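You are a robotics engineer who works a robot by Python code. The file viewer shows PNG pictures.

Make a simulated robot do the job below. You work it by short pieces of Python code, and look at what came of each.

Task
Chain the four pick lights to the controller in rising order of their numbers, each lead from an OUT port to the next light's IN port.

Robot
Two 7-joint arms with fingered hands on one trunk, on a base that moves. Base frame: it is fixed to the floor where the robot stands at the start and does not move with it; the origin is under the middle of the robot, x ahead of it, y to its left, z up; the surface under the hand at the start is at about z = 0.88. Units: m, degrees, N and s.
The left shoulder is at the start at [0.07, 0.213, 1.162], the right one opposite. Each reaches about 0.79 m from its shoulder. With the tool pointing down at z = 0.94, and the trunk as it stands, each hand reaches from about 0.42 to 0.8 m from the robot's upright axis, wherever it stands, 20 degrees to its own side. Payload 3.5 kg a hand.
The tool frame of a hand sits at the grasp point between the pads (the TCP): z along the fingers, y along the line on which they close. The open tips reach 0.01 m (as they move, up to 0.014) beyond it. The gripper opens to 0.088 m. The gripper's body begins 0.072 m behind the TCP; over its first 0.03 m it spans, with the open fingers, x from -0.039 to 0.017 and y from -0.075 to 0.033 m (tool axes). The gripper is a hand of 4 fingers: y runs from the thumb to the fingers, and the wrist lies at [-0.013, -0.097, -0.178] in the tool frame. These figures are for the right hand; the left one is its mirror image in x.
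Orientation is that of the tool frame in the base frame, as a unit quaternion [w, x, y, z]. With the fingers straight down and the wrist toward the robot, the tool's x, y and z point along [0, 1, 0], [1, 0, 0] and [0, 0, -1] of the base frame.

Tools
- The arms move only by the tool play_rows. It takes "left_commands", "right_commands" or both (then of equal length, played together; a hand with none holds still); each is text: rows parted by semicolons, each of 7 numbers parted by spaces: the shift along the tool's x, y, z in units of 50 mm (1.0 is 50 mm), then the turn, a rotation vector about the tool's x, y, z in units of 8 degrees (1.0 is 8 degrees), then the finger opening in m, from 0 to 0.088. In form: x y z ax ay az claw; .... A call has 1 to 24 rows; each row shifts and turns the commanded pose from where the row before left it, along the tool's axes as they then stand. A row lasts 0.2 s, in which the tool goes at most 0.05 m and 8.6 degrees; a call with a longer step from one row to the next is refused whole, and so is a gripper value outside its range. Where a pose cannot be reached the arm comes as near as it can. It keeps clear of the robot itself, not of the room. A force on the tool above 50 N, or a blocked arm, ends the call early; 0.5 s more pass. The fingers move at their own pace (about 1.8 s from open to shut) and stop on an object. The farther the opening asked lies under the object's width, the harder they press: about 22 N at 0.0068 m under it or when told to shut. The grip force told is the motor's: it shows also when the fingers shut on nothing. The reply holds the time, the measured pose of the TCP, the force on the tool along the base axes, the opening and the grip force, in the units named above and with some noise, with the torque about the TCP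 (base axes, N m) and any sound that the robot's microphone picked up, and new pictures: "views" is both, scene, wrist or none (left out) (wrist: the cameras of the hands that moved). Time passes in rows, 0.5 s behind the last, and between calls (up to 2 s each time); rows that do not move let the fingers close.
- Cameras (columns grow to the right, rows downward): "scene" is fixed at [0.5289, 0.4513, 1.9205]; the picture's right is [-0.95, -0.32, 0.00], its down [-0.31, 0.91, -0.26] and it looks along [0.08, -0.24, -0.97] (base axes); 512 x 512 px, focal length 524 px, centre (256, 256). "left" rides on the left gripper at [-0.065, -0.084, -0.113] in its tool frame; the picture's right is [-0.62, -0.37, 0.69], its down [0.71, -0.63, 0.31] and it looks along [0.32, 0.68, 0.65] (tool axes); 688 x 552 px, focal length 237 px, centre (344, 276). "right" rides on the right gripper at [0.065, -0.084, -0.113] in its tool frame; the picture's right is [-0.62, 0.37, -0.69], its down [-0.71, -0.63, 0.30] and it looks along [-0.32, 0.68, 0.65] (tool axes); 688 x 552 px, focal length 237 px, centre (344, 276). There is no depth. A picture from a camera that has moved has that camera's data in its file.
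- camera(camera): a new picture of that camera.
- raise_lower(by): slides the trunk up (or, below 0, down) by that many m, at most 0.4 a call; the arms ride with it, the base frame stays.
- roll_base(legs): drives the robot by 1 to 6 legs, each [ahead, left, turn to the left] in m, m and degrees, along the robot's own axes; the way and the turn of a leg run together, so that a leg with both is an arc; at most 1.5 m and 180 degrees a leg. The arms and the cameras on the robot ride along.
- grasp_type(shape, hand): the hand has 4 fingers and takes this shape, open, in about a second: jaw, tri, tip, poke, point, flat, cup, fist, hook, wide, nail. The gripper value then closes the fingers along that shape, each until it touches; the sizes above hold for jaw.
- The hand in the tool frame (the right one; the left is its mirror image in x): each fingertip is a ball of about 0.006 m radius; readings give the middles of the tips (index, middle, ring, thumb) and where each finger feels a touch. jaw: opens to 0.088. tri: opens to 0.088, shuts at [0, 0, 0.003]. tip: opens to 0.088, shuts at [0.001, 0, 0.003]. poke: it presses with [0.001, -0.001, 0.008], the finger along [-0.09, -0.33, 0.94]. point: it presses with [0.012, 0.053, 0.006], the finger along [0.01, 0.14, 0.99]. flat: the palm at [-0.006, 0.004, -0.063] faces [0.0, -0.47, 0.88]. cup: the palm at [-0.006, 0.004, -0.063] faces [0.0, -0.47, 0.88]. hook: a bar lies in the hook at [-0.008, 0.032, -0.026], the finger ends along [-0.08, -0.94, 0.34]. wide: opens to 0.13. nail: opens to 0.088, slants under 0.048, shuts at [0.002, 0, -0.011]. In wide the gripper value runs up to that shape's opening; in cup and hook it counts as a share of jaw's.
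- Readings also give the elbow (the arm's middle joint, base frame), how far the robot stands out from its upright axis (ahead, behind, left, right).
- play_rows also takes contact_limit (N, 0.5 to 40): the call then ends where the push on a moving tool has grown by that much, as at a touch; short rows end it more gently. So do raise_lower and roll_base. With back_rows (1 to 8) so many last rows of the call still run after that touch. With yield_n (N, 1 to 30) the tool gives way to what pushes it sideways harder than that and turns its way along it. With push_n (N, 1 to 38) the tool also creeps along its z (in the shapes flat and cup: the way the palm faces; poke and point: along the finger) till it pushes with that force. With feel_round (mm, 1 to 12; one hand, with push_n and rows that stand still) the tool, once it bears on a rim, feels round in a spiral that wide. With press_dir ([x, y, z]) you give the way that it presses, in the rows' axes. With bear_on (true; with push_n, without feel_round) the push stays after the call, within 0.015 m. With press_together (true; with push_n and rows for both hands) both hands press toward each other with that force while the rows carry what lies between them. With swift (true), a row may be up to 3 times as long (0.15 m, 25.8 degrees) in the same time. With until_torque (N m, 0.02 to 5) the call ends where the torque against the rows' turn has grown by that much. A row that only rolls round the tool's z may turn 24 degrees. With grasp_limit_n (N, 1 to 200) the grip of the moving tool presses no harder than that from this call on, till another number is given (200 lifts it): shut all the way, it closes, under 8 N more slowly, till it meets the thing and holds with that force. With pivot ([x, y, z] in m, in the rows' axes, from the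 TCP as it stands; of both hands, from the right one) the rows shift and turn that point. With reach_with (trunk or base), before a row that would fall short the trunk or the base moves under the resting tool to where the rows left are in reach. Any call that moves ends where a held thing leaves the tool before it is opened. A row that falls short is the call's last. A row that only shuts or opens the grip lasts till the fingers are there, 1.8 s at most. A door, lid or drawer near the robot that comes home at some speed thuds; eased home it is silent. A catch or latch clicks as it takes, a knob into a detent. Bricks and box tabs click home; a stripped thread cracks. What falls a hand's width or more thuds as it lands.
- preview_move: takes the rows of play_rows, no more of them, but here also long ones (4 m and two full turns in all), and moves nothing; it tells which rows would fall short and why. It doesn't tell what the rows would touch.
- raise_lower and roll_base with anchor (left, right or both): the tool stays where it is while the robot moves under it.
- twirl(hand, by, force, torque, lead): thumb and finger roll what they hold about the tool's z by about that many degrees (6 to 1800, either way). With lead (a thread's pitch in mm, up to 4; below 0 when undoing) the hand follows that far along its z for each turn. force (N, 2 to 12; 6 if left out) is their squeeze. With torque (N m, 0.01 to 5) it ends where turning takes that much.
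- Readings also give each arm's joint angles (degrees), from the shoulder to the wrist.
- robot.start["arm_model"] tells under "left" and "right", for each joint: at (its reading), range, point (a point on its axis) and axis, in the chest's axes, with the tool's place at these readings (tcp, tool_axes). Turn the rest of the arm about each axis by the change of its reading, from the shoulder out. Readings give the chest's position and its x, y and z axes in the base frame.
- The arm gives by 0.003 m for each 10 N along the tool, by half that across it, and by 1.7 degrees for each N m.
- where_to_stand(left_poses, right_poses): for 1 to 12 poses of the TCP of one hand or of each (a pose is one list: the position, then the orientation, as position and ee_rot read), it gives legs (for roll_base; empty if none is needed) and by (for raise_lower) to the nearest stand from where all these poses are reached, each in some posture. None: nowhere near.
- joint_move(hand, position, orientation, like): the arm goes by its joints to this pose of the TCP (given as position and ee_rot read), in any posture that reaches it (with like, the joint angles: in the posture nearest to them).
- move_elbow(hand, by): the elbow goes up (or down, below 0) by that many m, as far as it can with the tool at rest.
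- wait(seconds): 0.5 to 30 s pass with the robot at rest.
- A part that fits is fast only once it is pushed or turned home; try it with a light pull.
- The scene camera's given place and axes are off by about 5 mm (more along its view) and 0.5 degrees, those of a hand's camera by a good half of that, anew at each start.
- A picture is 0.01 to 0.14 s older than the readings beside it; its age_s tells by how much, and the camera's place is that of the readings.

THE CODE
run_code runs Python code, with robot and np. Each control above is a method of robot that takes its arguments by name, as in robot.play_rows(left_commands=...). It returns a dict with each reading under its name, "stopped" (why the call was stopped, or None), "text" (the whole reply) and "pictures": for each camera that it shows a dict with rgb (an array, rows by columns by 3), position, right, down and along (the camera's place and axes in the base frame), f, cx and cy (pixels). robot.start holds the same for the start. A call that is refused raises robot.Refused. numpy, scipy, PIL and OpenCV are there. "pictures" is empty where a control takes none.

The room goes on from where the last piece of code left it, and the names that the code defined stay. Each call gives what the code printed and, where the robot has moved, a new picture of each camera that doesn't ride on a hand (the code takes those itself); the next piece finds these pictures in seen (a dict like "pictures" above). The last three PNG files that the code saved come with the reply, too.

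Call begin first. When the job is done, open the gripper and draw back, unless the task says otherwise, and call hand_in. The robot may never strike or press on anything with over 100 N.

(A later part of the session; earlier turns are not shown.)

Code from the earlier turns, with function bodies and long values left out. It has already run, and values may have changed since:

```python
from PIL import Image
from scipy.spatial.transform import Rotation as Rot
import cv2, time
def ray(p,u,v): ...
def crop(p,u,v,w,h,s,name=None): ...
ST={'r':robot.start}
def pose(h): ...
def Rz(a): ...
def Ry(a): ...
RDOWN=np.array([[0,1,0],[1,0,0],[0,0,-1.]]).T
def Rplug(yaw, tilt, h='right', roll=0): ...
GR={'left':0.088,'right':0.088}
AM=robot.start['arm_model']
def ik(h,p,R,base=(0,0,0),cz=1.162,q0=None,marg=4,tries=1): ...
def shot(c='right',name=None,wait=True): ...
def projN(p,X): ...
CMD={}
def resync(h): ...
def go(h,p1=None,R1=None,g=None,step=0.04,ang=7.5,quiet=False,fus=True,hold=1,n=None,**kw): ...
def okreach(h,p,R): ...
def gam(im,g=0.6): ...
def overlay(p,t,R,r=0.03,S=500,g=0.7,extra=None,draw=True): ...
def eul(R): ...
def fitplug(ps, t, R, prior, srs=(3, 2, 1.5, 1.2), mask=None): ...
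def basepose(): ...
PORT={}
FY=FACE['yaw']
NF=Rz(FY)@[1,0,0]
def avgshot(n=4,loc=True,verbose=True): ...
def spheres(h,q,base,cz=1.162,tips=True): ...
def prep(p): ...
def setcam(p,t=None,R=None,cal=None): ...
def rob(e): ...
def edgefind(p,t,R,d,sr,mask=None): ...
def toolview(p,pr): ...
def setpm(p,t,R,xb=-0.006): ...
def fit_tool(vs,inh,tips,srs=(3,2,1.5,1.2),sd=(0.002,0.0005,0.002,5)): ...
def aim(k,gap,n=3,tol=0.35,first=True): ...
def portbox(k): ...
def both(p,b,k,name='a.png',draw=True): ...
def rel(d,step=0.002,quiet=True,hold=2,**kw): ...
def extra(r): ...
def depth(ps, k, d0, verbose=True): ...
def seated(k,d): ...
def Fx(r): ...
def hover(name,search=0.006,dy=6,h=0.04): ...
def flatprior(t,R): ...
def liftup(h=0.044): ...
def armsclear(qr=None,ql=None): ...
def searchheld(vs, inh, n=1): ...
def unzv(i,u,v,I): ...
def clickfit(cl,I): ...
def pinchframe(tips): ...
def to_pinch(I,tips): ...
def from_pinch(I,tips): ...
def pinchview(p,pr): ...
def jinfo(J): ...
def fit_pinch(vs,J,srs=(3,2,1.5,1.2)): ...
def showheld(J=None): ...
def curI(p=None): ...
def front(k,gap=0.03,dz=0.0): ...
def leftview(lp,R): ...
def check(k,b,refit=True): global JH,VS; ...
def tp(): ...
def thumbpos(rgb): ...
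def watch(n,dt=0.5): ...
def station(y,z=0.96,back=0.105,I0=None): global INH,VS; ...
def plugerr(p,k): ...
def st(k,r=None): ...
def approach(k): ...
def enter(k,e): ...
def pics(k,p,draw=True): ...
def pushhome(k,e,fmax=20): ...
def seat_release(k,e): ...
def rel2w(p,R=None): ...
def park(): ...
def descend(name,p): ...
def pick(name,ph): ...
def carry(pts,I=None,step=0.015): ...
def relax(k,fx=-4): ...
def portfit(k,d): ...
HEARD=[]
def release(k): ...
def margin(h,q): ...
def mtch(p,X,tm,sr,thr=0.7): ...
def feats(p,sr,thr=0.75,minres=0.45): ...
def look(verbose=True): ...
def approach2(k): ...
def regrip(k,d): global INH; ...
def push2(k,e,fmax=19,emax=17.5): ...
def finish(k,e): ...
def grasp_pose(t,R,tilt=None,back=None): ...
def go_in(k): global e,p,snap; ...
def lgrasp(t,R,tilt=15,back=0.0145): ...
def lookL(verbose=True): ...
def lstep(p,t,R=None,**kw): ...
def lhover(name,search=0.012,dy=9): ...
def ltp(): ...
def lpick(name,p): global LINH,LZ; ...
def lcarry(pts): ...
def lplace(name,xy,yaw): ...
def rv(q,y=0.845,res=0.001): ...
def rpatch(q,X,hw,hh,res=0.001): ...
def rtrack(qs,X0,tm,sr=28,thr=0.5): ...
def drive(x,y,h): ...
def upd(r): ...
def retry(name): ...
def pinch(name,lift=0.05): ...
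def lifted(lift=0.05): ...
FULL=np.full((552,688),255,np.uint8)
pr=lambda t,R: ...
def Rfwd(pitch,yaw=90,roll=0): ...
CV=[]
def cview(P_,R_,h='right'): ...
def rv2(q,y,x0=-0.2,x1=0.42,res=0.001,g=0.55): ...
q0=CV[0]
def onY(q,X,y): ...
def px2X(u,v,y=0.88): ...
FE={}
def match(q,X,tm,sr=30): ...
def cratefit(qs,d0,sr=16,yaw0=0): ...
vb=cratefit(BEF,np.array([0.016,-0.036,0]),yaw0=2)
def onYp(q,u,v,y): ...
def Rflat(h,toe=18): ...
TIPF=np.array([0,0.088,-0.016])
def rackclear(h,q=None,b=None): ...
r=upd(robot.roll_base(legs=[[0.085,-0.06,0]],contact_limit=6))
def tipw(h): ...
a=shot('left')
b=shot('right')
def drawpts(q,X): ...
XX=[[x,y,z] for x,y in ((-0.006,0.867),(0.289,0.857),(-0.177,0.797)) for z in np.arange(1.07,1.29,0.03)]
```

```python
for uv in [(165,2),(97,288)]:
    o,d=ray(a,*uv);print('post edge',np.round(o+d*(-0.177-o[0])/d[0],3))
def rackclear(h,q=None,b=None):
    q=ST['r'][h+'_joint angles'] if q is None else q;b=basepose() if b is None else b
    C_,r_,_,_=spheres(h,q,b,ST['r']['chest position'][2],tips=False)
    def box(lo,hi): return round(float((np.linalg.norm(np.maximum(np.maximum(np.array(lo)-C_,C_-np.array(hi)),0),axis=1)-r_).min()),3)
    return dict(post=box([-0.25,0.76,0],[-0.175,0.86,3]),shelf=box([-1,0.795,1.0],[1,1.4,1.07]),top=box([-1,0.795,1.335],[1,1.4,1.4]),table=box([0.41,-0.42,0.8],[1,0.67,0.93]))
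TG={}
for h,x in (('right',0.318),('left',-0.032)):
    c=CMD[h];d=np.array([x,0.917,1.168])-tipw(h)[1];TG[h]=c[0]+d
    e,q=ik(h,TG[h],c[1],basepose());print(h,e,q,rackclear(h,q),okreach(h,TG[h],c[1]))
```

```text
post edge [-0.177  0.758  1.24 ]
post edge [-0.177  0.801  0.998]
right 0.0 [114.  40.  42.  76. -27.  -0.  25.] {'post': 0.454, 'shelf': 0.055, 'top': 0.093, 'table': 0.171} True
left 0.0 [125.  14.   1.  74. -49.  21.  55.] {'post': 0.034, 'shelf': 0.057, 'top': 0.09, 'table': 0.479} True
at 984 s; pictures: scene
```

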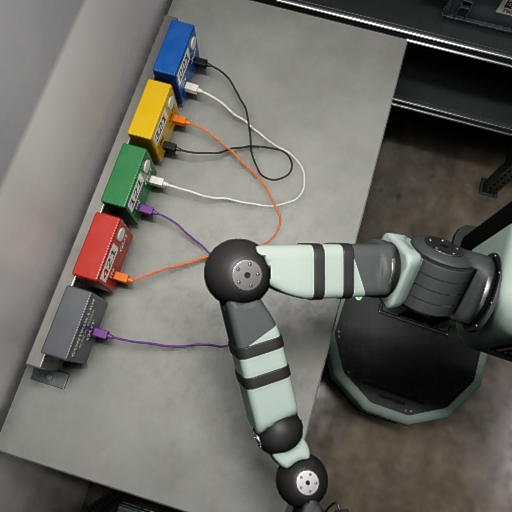

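```python
for h in ('right','left'):
    c=CMD[h];mid=np.r_[TG[h][0],c[0][1]+0.07,TG[h][2]]
    r=go(h,mid,step=0.005,contact_limit=4,quiet=True,hold=1)
    print(h,rackclear(h),r[h+'_elbow'])
    if r['stopped']: break
    r=go(h,TG[h],step=0.005,contact_limit=4,quiet=True,hold=2)
    print(h,np.round(tipw(h),3).tolist(),rackclear(h),r[h+'_ft_force'],r[h+'_elbow'],extra(r))
    if r['stopped']: break
a=shot('left');b=shot('right')
for q in (a,b): prep(q);setcam(q)
Image.fromarray(np.hstack([drawpts(a,XX),drawpts(b,XX)])).save('a.png')
```

```text
right {'post': 0.455, 'shelf': 0.078, 'top': 0.137, 'table': 0.179} [0.5581, 0.3692, 1.2644]
right [[0.32, 0.907, 1.186], [0.319, 0.916, 1.167], [0.322, 0.908, 1.148], [0.328, 0.869, 1.21]] {'post': 0.456, 'shelf': 0.063, 'top': 0.092, 'table': 0.178} [-0.5, 0.8, -0.1] [0.5098, 0.4241, 1.2482] []
left {'post': 0.088, 'shelf': 0.079, 'top': 0.136, 'table': 0.462} [-0.1631, 0.4149, 1.353]
left [[-0.035, 0.909, 1.185], [-0.034, 0.917, 1.166], [-0.036, 0.91, 1.148], [-0.043, 0.87, 1.209]] {'post': 0.04, 'shelf': 0.062, 'top': 0.092, 'table': 0.476} [0.2, 0.4, 0.1] [-0.1589, 0.4495, 1.3084] []
at 999 s; pictures: scene, a.png
```

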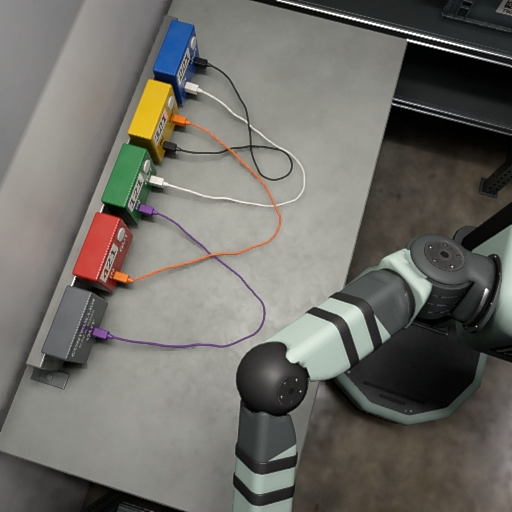

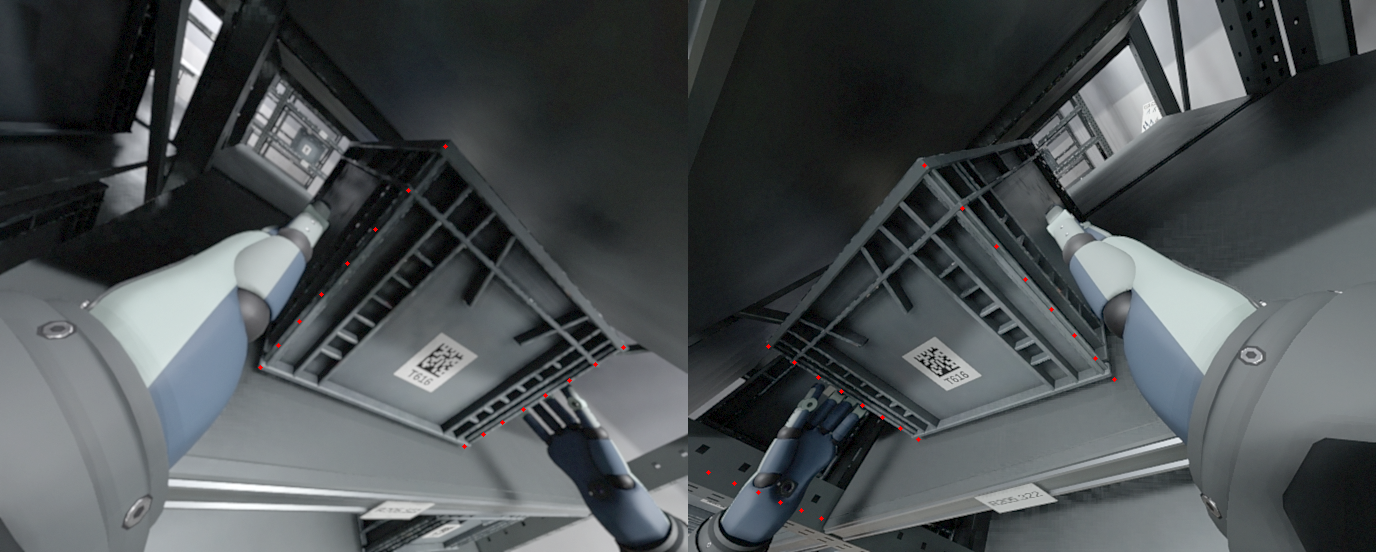

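```python
def go2(dl,dr,step=0.003,hold=3,**kw):
    n=max(1,int(np.ceil(max(np.linalg.norm(dl),np.linalg.norm(dr))/step)));cm={}
    for h,d in (('left',dl),('right',dr)):
        v=CMD[h][1].T@np.array(d,float)/n/0.05
        cm[h+'_commands']=';'.join(['%.5f %.5f %.5f 0 0 0 %.4f'%(*v,GR[h])]*n+['0 0 0 0 0 0 %.4f'%GR[h]]*hold)
    r=upd(robot.play_rows(**cm,**kw))
    if r['stopped']: resync('left');resync('right');print('  stopped',r['stopped'])
    else:
        CMD['left'][0]=CMD['left'][0]+dl;CMD['right'][0]=CMD['right'][0]+dr
    print('L',np.round(tipw('left')[1],4),r['left_ft_force'],'R',np.round(tipw('right')[1],4),r['right_ft_force'],extra(r))
    return r
r=go2([0.016,0,0],[-0.015,0,0],contact_limit=4)
for i in range(14):
    fl=-r['left_ft_force'][0];fr=r['right_ft_force'][0]
    if min(fl,fr)>5.5 or max(fl,fr)>12 or r['stopped']: break
    dl=0.0025 if fl<fr+1.2 else 0;dr=-0.0025 if fr<fl+1.2 else 0
    r=go2([dl,0,0],[dr,0,0],step=0.00125)
print(r.get('left_touch'),r.get('right_touch'),r['left_fingertips'],r['right_fingertips'])
a=shot('left');b=shot('right')
for q in (a,b): prep(q);setcam(q)
Image.fromarray(np.hstack([drawpts(a,XX),drawpts(b,XX)])).save('a.png')
```

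```text
L [-0.0169  0.9176  1.1676] [0.5, -0.2, -0.7] R [0.3031 0.917  1.1688] [0.0, -0.8, 0.3] []
L [-0.0138  0.9172  1.1665] [0.3, 0.2, -0.2] R [0.3013 0.9172 1.1693] [0.4, 0.1, -0.4] []
L [-0.0117  0.9169  1.1657] [-0.2, 0.8, 0.0] R [0.2979 0.9177 1.1678] [0.3, -0.4, -0.5] []
L [-0.0121  0.9193  1.1675] [-1.2, -1.1, -0.4] R [0.2965 0.9158 1.1681] [0.7, 0.4, -0.1] []
L [-0.0099  0.9176  1.1664] [-2.1, -1.4, 0.0] R [0.2941 0.9189 1.1679] [0.4, -0.4, -1.2] []
L [-0.0065  0.9172  1.1663] [-0.7, -1.5, 0.5] R [0.2952 0.9164 1.1676] [1.5, 0.2, 0.3] []
L [-0.0075  0.9165  1.1682] [-3.4, -2.8, 1.0] R [0.2927 0.9172 1.1672] [4.3, 0.5, -0.6] []
L [-0.0092  0.9186  1.1676] [-6.9, -1.8, 0.6] R [0.2912 0.9186 1.1682] [7.1, 1.2, -0.5] []
[[-0.0101, 0.0729, -0.0237], [0.0094, 0.0737, -0.0236], [0.0261, 0.0728, -0.0223], [-0.0336, 0.0452, -0.0342]] [[0.0099, 0.0832, -0.0178], [-0.0085, 0.0861, -0.016], [-0.0276, 0.0818, -0.0167], None] [[-0.0098, 0.0814, -0.0205], [0.009, 0.0901, -0.0167], [0.0266, 0.0829, -0.0201], [-0.0345, 0.0473, -0.04]] [[0.0097, 0.0809, -0.0224], [-0.0095, 0.09, -0.0168], [-0.0274, 0.083, -0.0214], [0.034, 0.0464, -0.0386]]
at 1011 s; pictures: scene, a.png
```

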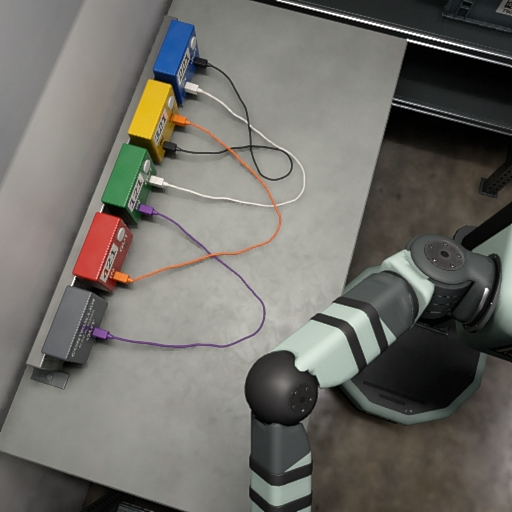

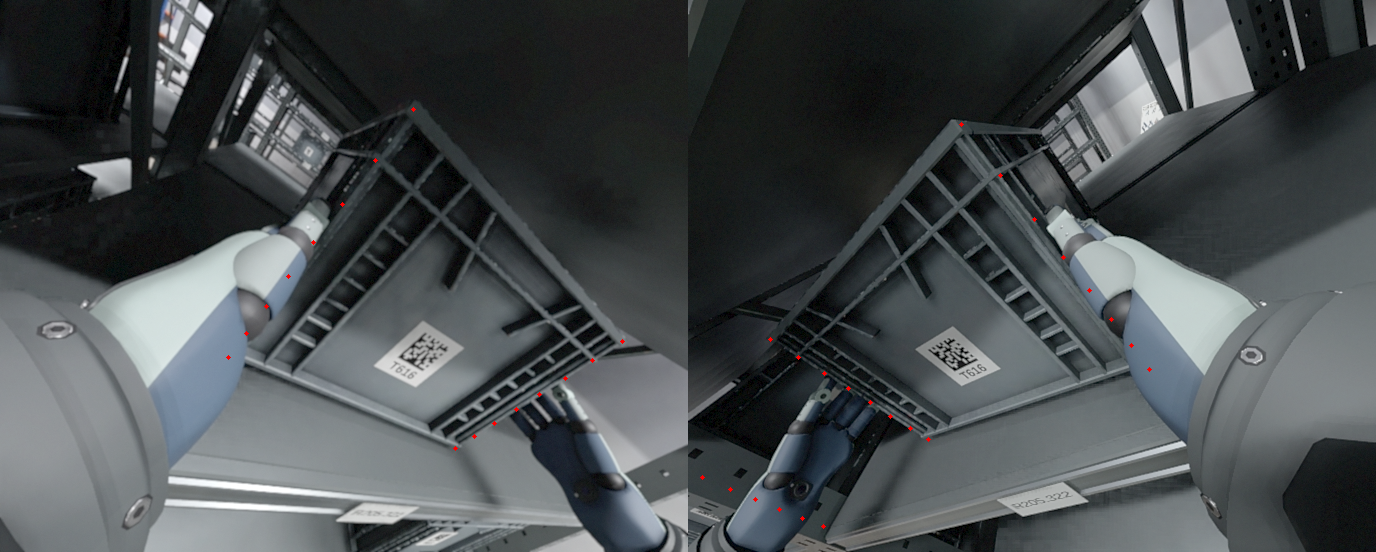

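```python
def labpos(X0):
    a=shot('left');b=shot('right')
    for q in (a,b): prep(q);setcam(q)
    o=rtrack([a,b],X0,FE['lab'][1],sr=20,thr=0.45)
    return (X0 if o is None else o[0]),a,b,o
Xc,a,b,o=labpos(FE['lab'][0]);Xs=Xc.copy();print(np.round(Xc,4),o[1:])
for i in range(3):
    r=go2([0.0045,-0.011,0],[0.0035,-0.008,0],step=0.002)
    Xc,a,b,o=labpos(Xc+[0.003,-0.007,0]);print('   label',np.round((Xc-Xs)*1e3,1),None if o is None else o[1:])
    if r['stopped'] or max(np.abs(r['left_ft_force']).max(),np.abs(r['right_ft_force']).max())>18: break
Image.fromarray(np.hstack([drawpts(a,XX),drawpts(b,XX)])).save('a.png')
```

```text
[0.1399 0.8715 1.1519] (np.float64(1.3), 2)
L [-0.0072  0.9107  1.1666] [-7.9, 0.1, -0.2] R [0.2948 0.9122 1.1671] [6.2, 3.1, 1.3] []
   label [ 3.2 -7.7 -0.3] (np.float64(1.5), 2)
L [-0.0002  0.8941  1.1672] [-10.7, 0.2, 0.8] R [0.301  0.9029 1.1673] [8.5, 2.1, 0.6] []
   label [  8.7 -19.1  -0.4] (np.float64(1.4), 2)
L [0.002  0.8841 1.1668] [-9.0, 0.5, -0.2] R [0.302 0.893 1.168] [7.0, 3.1, 0.9] []
   label [ 11.  -28.2  -0.2] (np.float64(1.8), 2)
at 1017 s; pictures: scene, a.png
```

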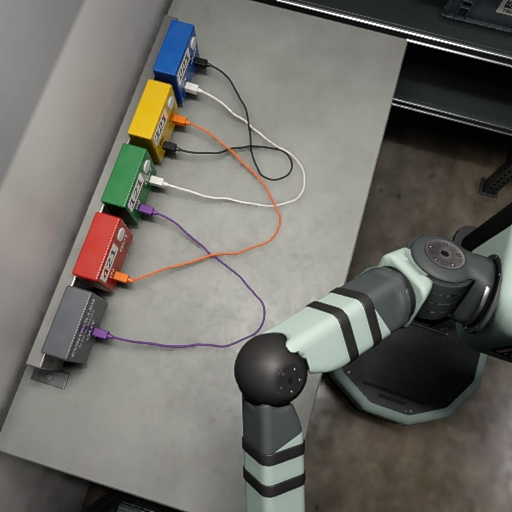

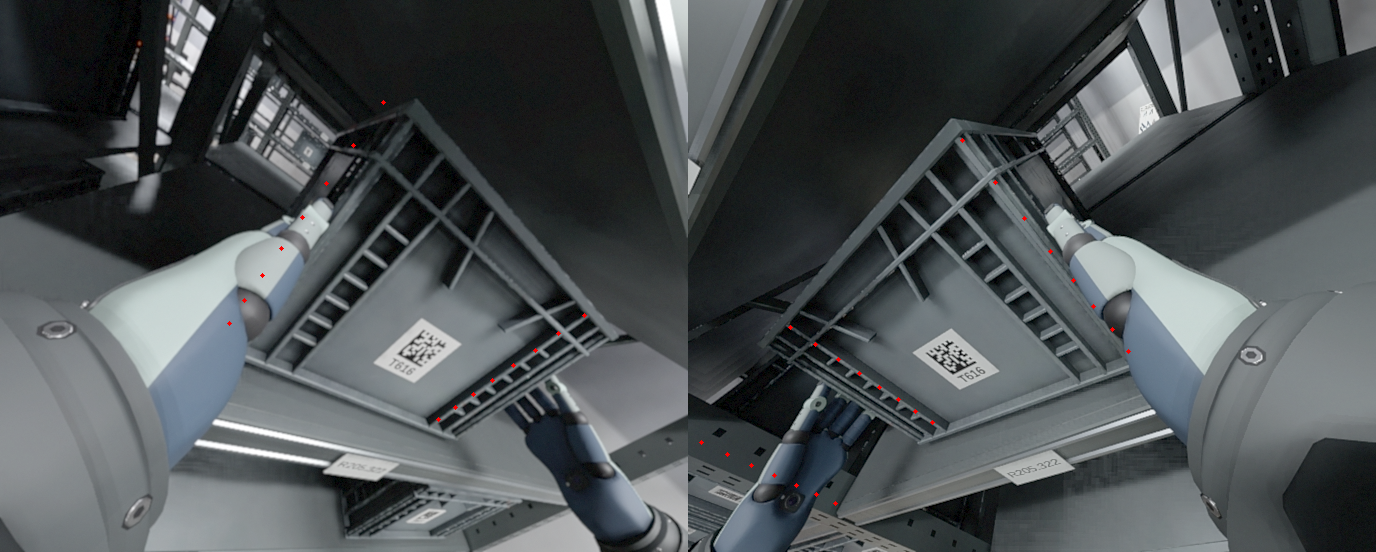

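```python
r=go2([0.0055,-0.014,0],[0.0065,-0.010,0],step=0.002)
Xc,a,b,o=labpos(Xc+[0.005,-0.012,0]);print('   label',np.round((Xc-Xs)*1e3,1))
r=go2([-0.028,0,0],[0.028,0,0],step=0.003)
Xc,a,b,o=labpos(Xc);print('   label',np.round(Xc,4),np.round((Xc-Xs)*1e3,1),rackclear('left'),r.get('left_touch'),r.get('right_touch'))
if okreach('left',CMD['left'][0]+[0,-0.12,0],CMD['left'][1]) and okreach('right',CMD['right'][0]+[0,-0.12,0],CMD['right'][1]):
    r=go2([0,-0.12,0],[0,-0.12,0],step=0.0055,hold=2,contact_limit=4)
print(rackclear('left'),rackclear('right'),r['stands out'])
Xc,a,b,o=labpos(Xc);print('   label',np.round(Xc,4))
Image.fromarray(np.hstack([gam(a['rgb'],0.6),gam(b['rgb'],0.6)])).save('a.png')
```

```text
L [0.0079 0.8695 1.1671] [-8.6, -0.5, -1.8] R [0.3093 0.8846 1.1671] [7.3, 1.9, 0.1] []
   label [ 19.7 -39.9  -0.2]
L [-0.0107  0.8695  1.1678] [-0.6, 0.3, 0.1] R [0.332  0.8828 1.1676] [-0.2, 0.4, -0.3] []
   label [0.1594 0.8312 1.152 ] [ 19.5 -40.3   0.1] {'post': 0.088, 'shelf': 0.071, 'top': 0.127, 'table': 0.448} None None
L [-0.0101  0.7482  1.1674] [-0.1, 0.5, 0.6] R [0.3318 0.7628 1.1669] [-0.4, 0.1, 0.0] []
{'post': 0.151, 'shelf': 0.129, 'top': 0.178, 'table': 0.438} {'post': 0.472, 'shelf': 0.122, 'top': 0.168, 'table': 0.177} [0.638, 0.265, 0.346, 0.553]
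   label [0.1596 0.8322 1.1513]
at 1028 s; pictures: scene, a.png
```

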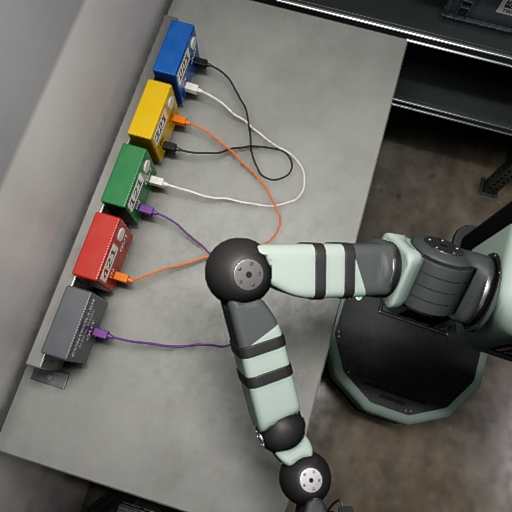

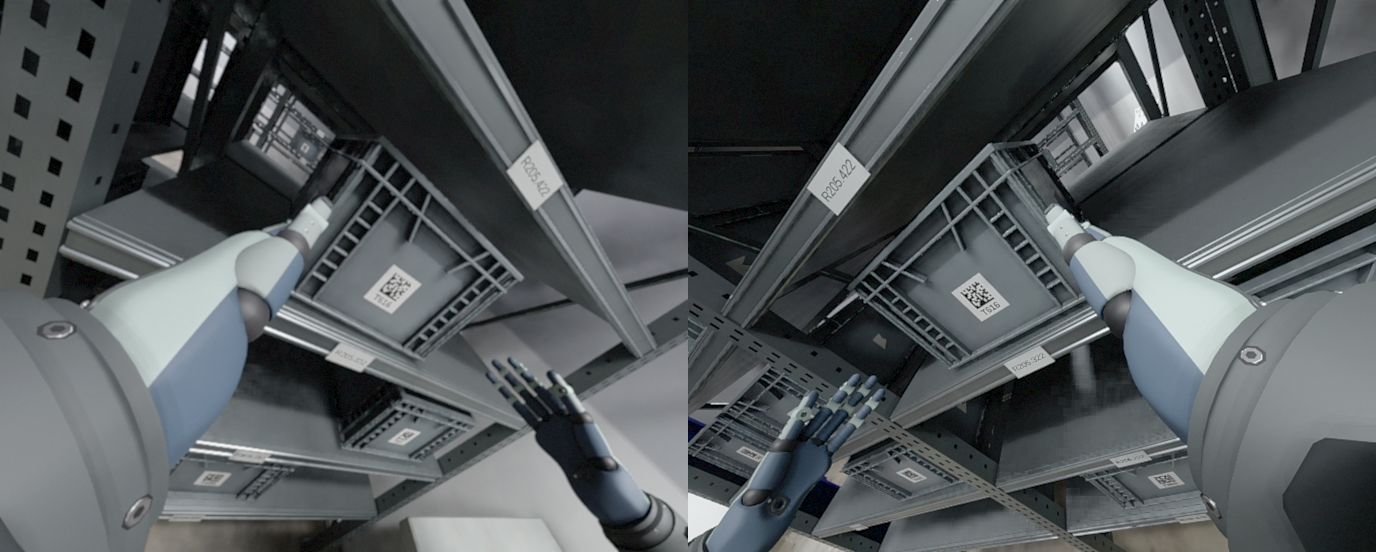

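```python
r=upd(robot.roll_base(legs=[[-0.09,0.06,0]],contact_limit=6));resync('left');resync('right');print(r['stopped'],basepose(),extra(r))
r=upd(robot.grasp_type(shape='fist',hand='left'));resync('left')
r=upd(robot.grasp_type(shape='tip',hand='right'));resync('right');GR['right']=0.034
pos,R=rel2w([0.42,0.26,1.10],Rz(-20)@Ry(-5)@RDOWN)
if okreach('left',pos,R): r=go('left',pos,R,step=0.02,ang=6);print(r['left_elbow'],r['stands out'])
pos,R=rel2w([0.50,-0.15,1.07],Rplug(0,38))
if okreach('right',pos,R): r=go('right',pos,R,step=0.02,ang=6);print(r['right_elbow'],r['stands out'])
```

```text
None [0.0624, 0.0441, 90.2] []
l t=1037.1 p [-0.2006  0.4627  1.0994] F [0.3, -0.3, 0.2] T [-0.02, 0.01, 0.04] gap 0.0806 gf 0.1  
   err mm [-1.7 -0.7 -0.6] deg 0.2 J [164.7, -14.0, -47.1, 132.1, -57.3, -9.1, -30.6] cz 1.1605
    ["left joints allow a turn about the tool's z of: [120.0, -10.0]"]
[-0.1033, 0.2091, 1.4398] [0.606, 0.265, 0.373, 0.553]
r t=1043.1 p [0.2101 0.5441 1.0726] F [0.0, 0.7, 0.1] T [0.03, -0.01, -0.03] gap 0.0332 gf 0.1  
   err mm [-0.7 -0.7  2.6] deg 0.3 J [160.4, 26.4, 4.4, 122.2, -17.2, -10.0, -107.4] cz 1.161
    ["right joints allow a turn about the tool's z of: [70.0, -100.0]"]
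[0.4019, 0.2317, 1.4027] [0.513, 0.265, 0.374, 0.411]
at 1043 s; pictures: scene
```

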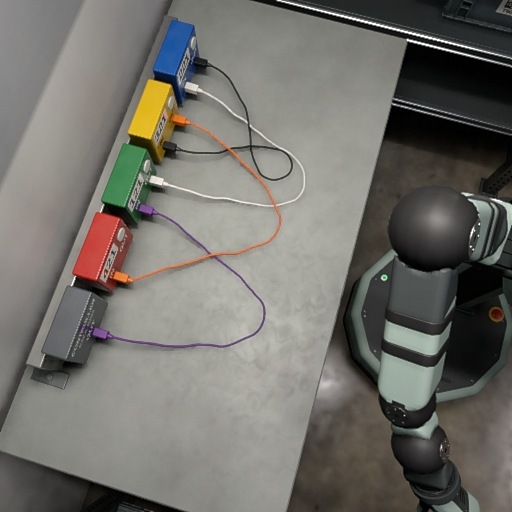

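```python
for hd in (75,60,45,30,15,0):
    o=[]
    for h in ('left','right'):
        C_,r_,_,_=spheres(h,ST['r'][h+'_joint angles'],(0.062,0.044,hd));o+=[(C_[:,1]+r_).max(),(C_[:,1]-r_).min()]
    assert max(o)<0.72 and min(o)>-0.42,(hd,o)
drive(0.062,0.044,0)
r=upd(robot.move_elbow(hand='right',by=0.03));resync('right');print(r['stands out'],r['right_joint angles'])
drive(0.19,0.0,0)
print(HEARD)
```

```text
None [0.0574, 0.0431, -1.4] [0.513, 0.265, 0.374, 0.411] [0.2341, -0.3068, 1.4017] []
[0.513, 0.265, 0.375, 0.356] [160.4, 16.4, -4.5, 121.7, -30.8, -8.9, -103.5]
None [0.1925, -0.0033, -0.0] [0.513, 0.265, 0.374, 0.357] [0.3879, -0.2978, 1.4149] []
[(522.2, 'heard: snap'), (609.9, 'heard: snap'), (818.5, 'heard: snap'), (926.8, 'heard: snap')]
at 1061 s; pictures: scene
```

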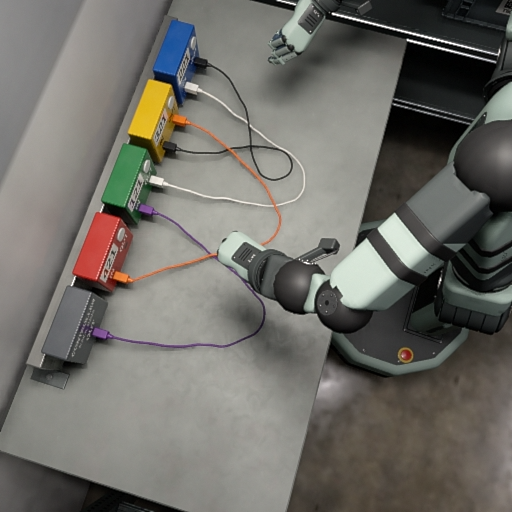

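```python
FIN={}
def inspect_plug(k):
    P_=PORT[k]-NF*0.05+[0,-0.004,0.05];R_=Rplug(FY+22,38)
    if not okreach('right',P_,R_): return
    e,q=ik('right',P_,R_,basepose());cl=armsclear(qr=q)
    if cl<0.03: print(k,'arms too near',cl);return
    r=go('right',P_,R_,g=0.05,step=0.02,ang=5,hold=3,quiet=True)
    p=avgshot(2,verbose=False)
    pr=lambda t,R:np.r_[(Rz(FY).T@(t-PORT[k]))[1:]/0.0004,Rot.from_matrix(Rz(FY).T@R).as_rotvec(degrees=True)/2]
    t,R,qq=fitplug([p],*seated(k,13),pr,srs=(2,1.5,1.2),mask=FULL)
    print(k,'front rel face',np.round(Rz(FY).T@(t-PORT[k])*1e3,2),eul(Rz(FY).T@R),qq,'nloc',p['nloc'],'F',r['right_ft_force'],r['stands out'][3],extra(r));FIN[k]=p
go('right',np.array([0.76,-0.165,1.02]),Rplug(FY+15,38),g=0.05,step=0.025,quiet=True)
for k in ('221O','221I','321O','321I'): inspect_plug(k)
ks=[k for k in ('221O','221I','321O','321I') if k in FIN]
Image.fromarray(np.vstack([np.hstack([overlay(FIN[k],*seated(k,13.2),r=0.03,S=350,g=0.55,draw=d) for k in ks]) for d in (0,1)])).save('a.png')
```

```text
221O front rel face [1.72 0.71 0.51] [-1.6 -1.  -0.9] (97, 0.21) nloc 0 F [0.8, 0.1, 1.1] 0.407 []
221I front rel face [-0.33  0.05  0.51] [-2.8 -1.6  3. ] (115, 0.19) nloc 11 F [-0.6, -0.7, 0.9] 0.351 []
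321O front rel face [0.06 0.31 0.12] [ 0.3 -0.7  1.6] (105, 0.16) nloc 12 F [0.5, 0.0, -0.1] 0.304 []
321I front rel face [ 0.78  0.47 -0.48] [-2.2  0.1  1.9] (104, 0.26) nloc 13 F [0.6, -0.1, 0.1] 0.269 []
at 1069 s; pictures: scene, a.png
```

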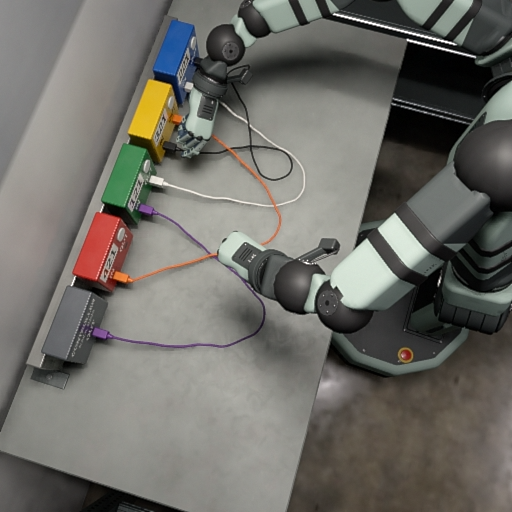

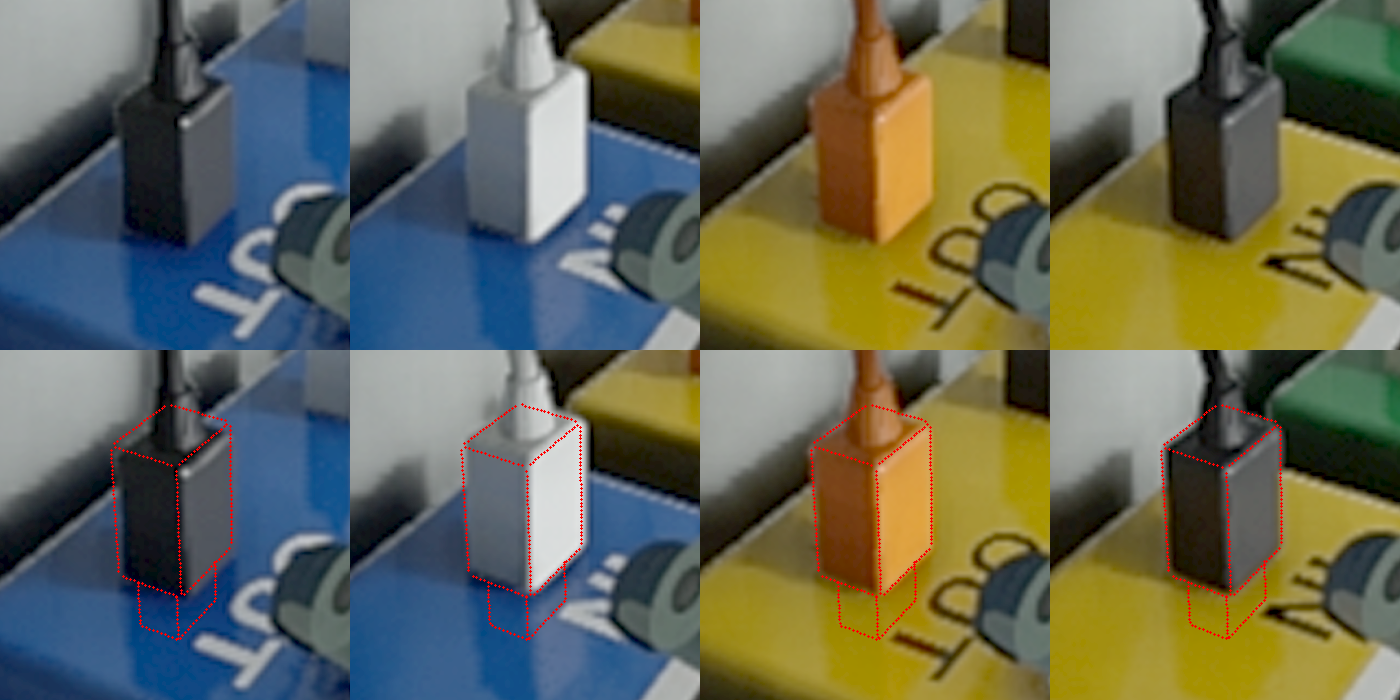

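```python
go('right',CMD['right'][0]+[-0.09,-0.06,0.06],Rplug(FY+8,38),step=0.025,quiet=True)
print(ST['r']['stands out'],ST['r']['right_position'],ST['r']['left_position'])
drive(0.18,0.2,0)
go('right',np.array([0.77,0.12,1.02]),Rplug(FY+15,38),g=0.05,step=0.025,quiet=True)
for k in ('121O','121I'): inspect_plug(k)
go('right',CMD['right'][0]+[-0.10,-0.02,0.06],Rplug(FY+12,38),step=0.025,quiet=True)
drive(0.17,0.21,15)
go('right',np.array([0.76,0.33,1.02]),Rplug(FY+18,38),g=0.05,step=0.025,quiet=True)
for k in ('421I','CO'): inspect_plug(k)
ks=[k for k in ('121O','121I','421I','CO') if k in FIN]
Image.fromarray(np.vstack([np.hstack([overlay(FIN[k],*seated(k,13.2),r=0.03,S=350,g=0.55,draw=d) for k in ks]) for d in (0,1)])).save('a.png')
```

```text
[0.556, 0.265, 0.374, 0.297] [0.7297, -0.0191, 1.0385] [0.6163, 0.2601, 1.1016]
None [0.182, 0.2047, 0.5] [0.555, 0.265, 0.375, 0.296] [0.4492, -0.0358, 1.3796] []
121O front rel face [-0.1   0.09  0.46] [ 0.1 -1.5  4.3] (114, 0.22) nloc 12 F [-0.4, 0.0, 0.3] 0.345 []
121I front rel face [0.27 0.38 0.26] [-0.  -0.5  4.8] (110, 0.19) nloc 13 F [-1.1, 1.5, 0.0] 0.307 []
None [0.1658, 0.2117, 15.0] [0.555, 0.265, 0.374, 0.32] [0.4941, 0.0221, 1.3765] []
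421I front rel face [0.34 0.1  0.11] [-1.6 -0.9  1.9] (108, 0.18) nloc 12 F [0.8, 0.5, -0.2] 0.303 []
CO front rel face [0.45 0.25 0.08] [-0.3 -2.3  4.5] (107, 0.23) nloc 11 F [-0.6, -0.3, 0.2] 0.271 []
at 1089 s; pictures: scene, a.png
```

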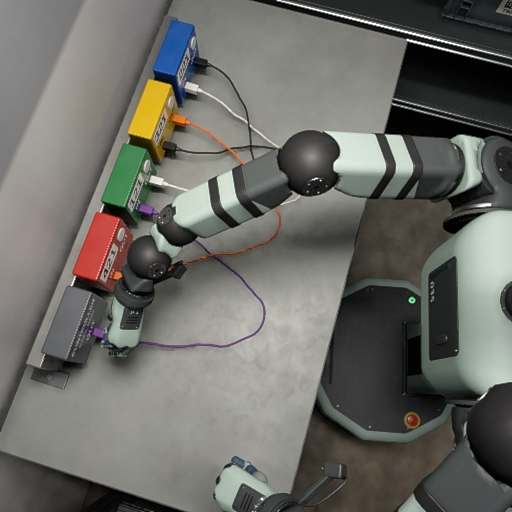

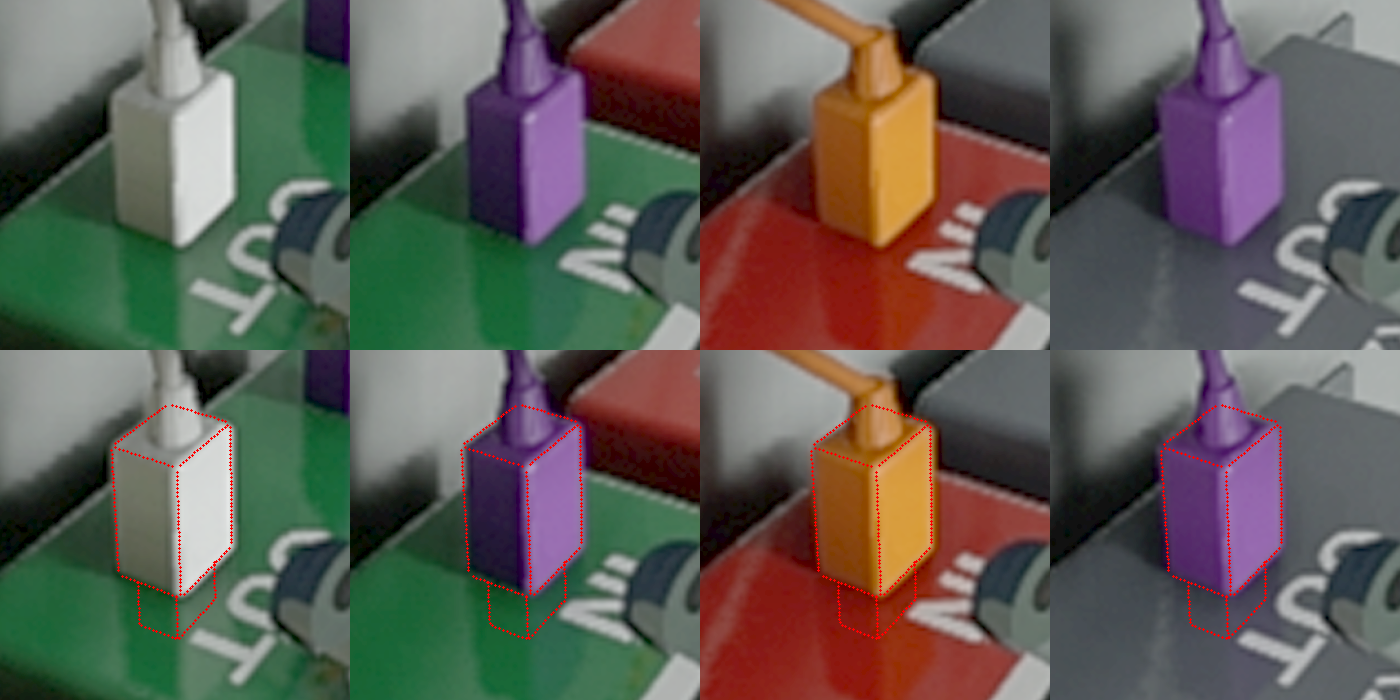

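```python
go('right',CMD['right'][0]+[-0.06,-0.03,0.05],Rplug(FY+15,38),step=0.025,quiet=True)
P_=np.array([0.70,0.20,1.05])
if okreach('right',P_,Rplug(FY+12,38)): go('right',P_,Rplug(FY+12,38),step=0.025,quiet=True)
drive(0.14,0.05,0)
P_=np.array([0.72,0.02,1.03]);R_=Rplug(FY+30,38)
if okreach('right',P_,R_):
    go('right',P_,R_,step=0.025,ang=5,hold=3,quiet=True);q=shot('right');prep(q);setcam(q)
    v=cratefit([q],np.array([0.019,-0.040,0]),yaw0=3);print('before, same frame:',np.round(vb,1))
P_=np.array([0.64,-0.10,1.08]);R_=Rplug(0,38)
if okreach('right',P_,R_): go('right',P_,R_,step=0.025,quiet=True)
drive(0.0,0.05,0)
for h in ('left','right'):
    upd(robot.grasp_type(shape='jaw',hand=h));resync(h);go(h,g=0.088,hold=4,quiet=True)
r=upd(robot.wait(seconds=2));print(r['text'])
ss=[shot('scene') for i in range(3)];s=dict(ss[0]);s['rgb']=np.mean([x['rgb'] for x in ss],0).astype(np.uint8)
crop(s,20,0,340,400,3,'a.png')
a=shot('left');Image.fromarray(np.hstack([gam(a['rgb'],0.8),gam(q['rgb'],0.6)])).save('b.png')
```

```text
None [0.1452, 0.0517, 0.5] [0.524, 0.265, 0.372, 0.377] [0.3592, -0.2611, 1.3983] []
label shift mm [ 21.1 -47.7] yaw 1.6 centre shift [ 16.  -47.8] |50.4| n 6 sd [3.  5.6 0.7] rms 0.58
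before, same frame: [ 22.1 -47.6   3. ]
None [-0.0045, 0.0497, 0.3] [0.508, 0.265, 0.373, 0.376] [0.1807, -0.2692, 1.4156] []
clock: 1112.8
left_position: [0.4198, 0.3086, 1.101]
left_ee_rot: [0.038, 0.816, 0.576, 0.026]
left_ft_force: [0.5, -0.7, 0.6]
left_mean force: [-0.18, -0.1, 0.14]
left_ft_torque: [0.01, -0.05, 0.0]
left_finger_gap: 0.0818
left_grasp_force: 0.0
left_shape: jaw
left_fingertips: [[-0.0051, 0.0471, 0.0033], [0.0083, 0.0502, 0.004], [0.023, 0.0506, -0.0005], [0.0011, -0.0504, 0.0009]]
left_joint angles: [165.0, -14.1, -47.1, 131.8, -57.3, -9.6, -30.2]
left_elbow: [0.163, 0.2084, 1.4322]
right_position: [0.4949, -0.103, 1.0799]
right_ee_rot: [0.326, 0.001, 0.945, 0.001]
right_ft_force: [0.0, -0.2, -0.3]
right_mean force: [-0.02, -0.03, -0.16]
right_ft_torque: [0.01, 0.02, 0.03]
right_finger_gap: 0.087
right_grasp_force: 0.0
right_shape: jaw
right_fingertips: [[0.0055, 0.0466, 0.0032], [-0.0093, 0.0508, 0.0038], [-0.0228, 0.0499, -0.0001], [-0.0001, -0.0498, 0.0014]]
right_joint angles: [162.7, 19.9, -2.0, 122.5, -26.1, -10.5, -104.0]
right_elbow: [0.1807, -0.2692, 1.4156]
trunk travel left (down, up): [-0.721, 0.119]
robot x, y, heading: [-0.0043, 0.0498, 0.3]
stands out: [0.523, 0.265, 0.373, 0.377]
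chest position: [0.0008, 0.0474, 1.1588]
chest axes: [[1.0, 0.0034, -0.0023], [-0.0034, 1.0, 0.0003], [0.0023, -0.0002, 1.0]]
at 1113 s; pictures: scene, a.png, b.png
```

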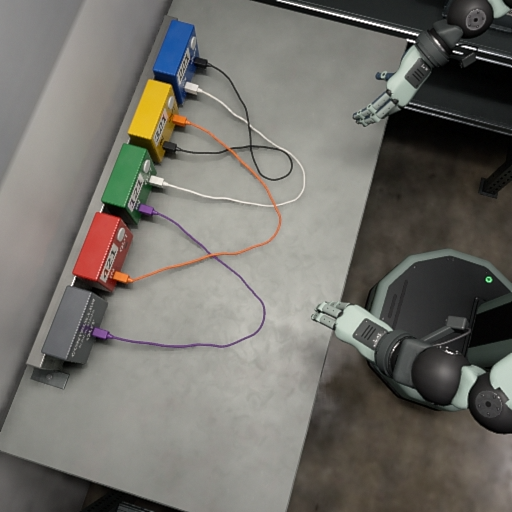

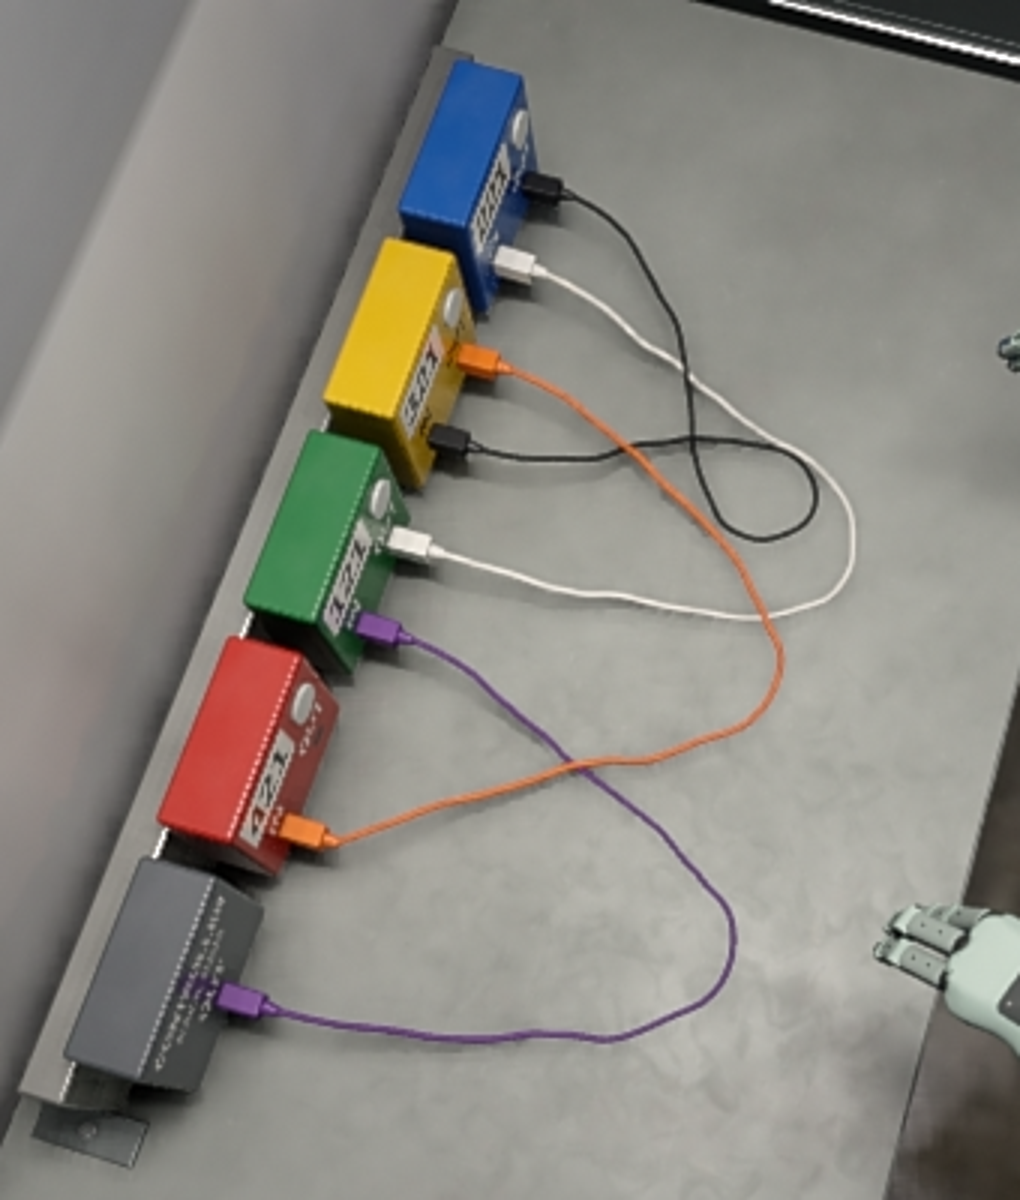

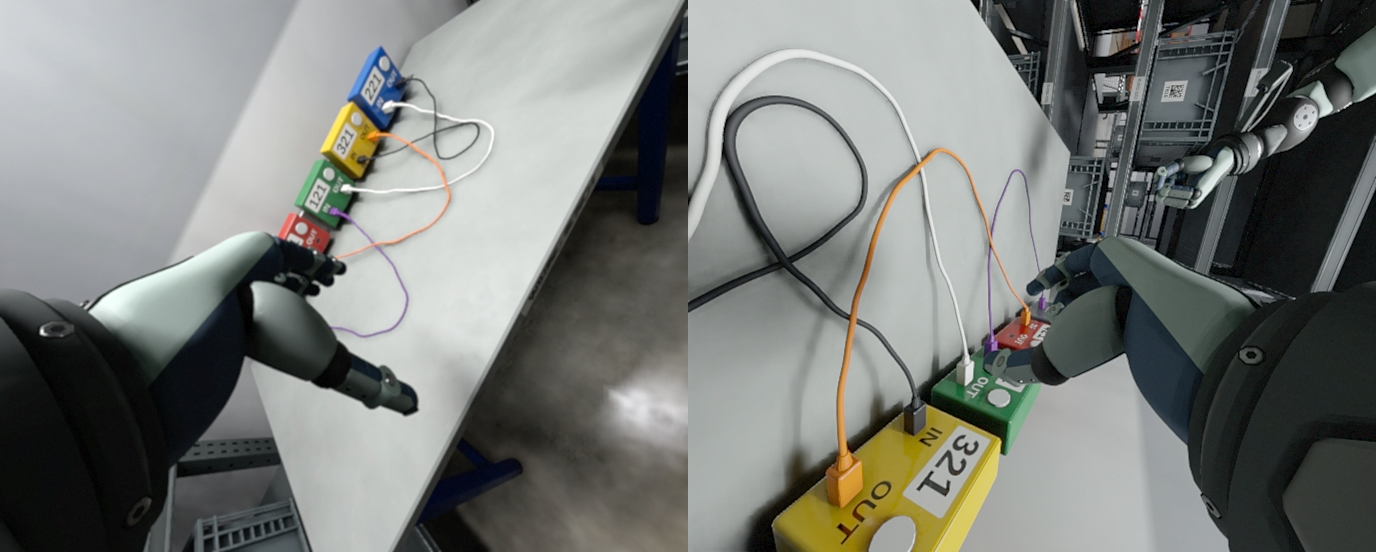

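Request:
hand_in()

```text
Handed in.
```

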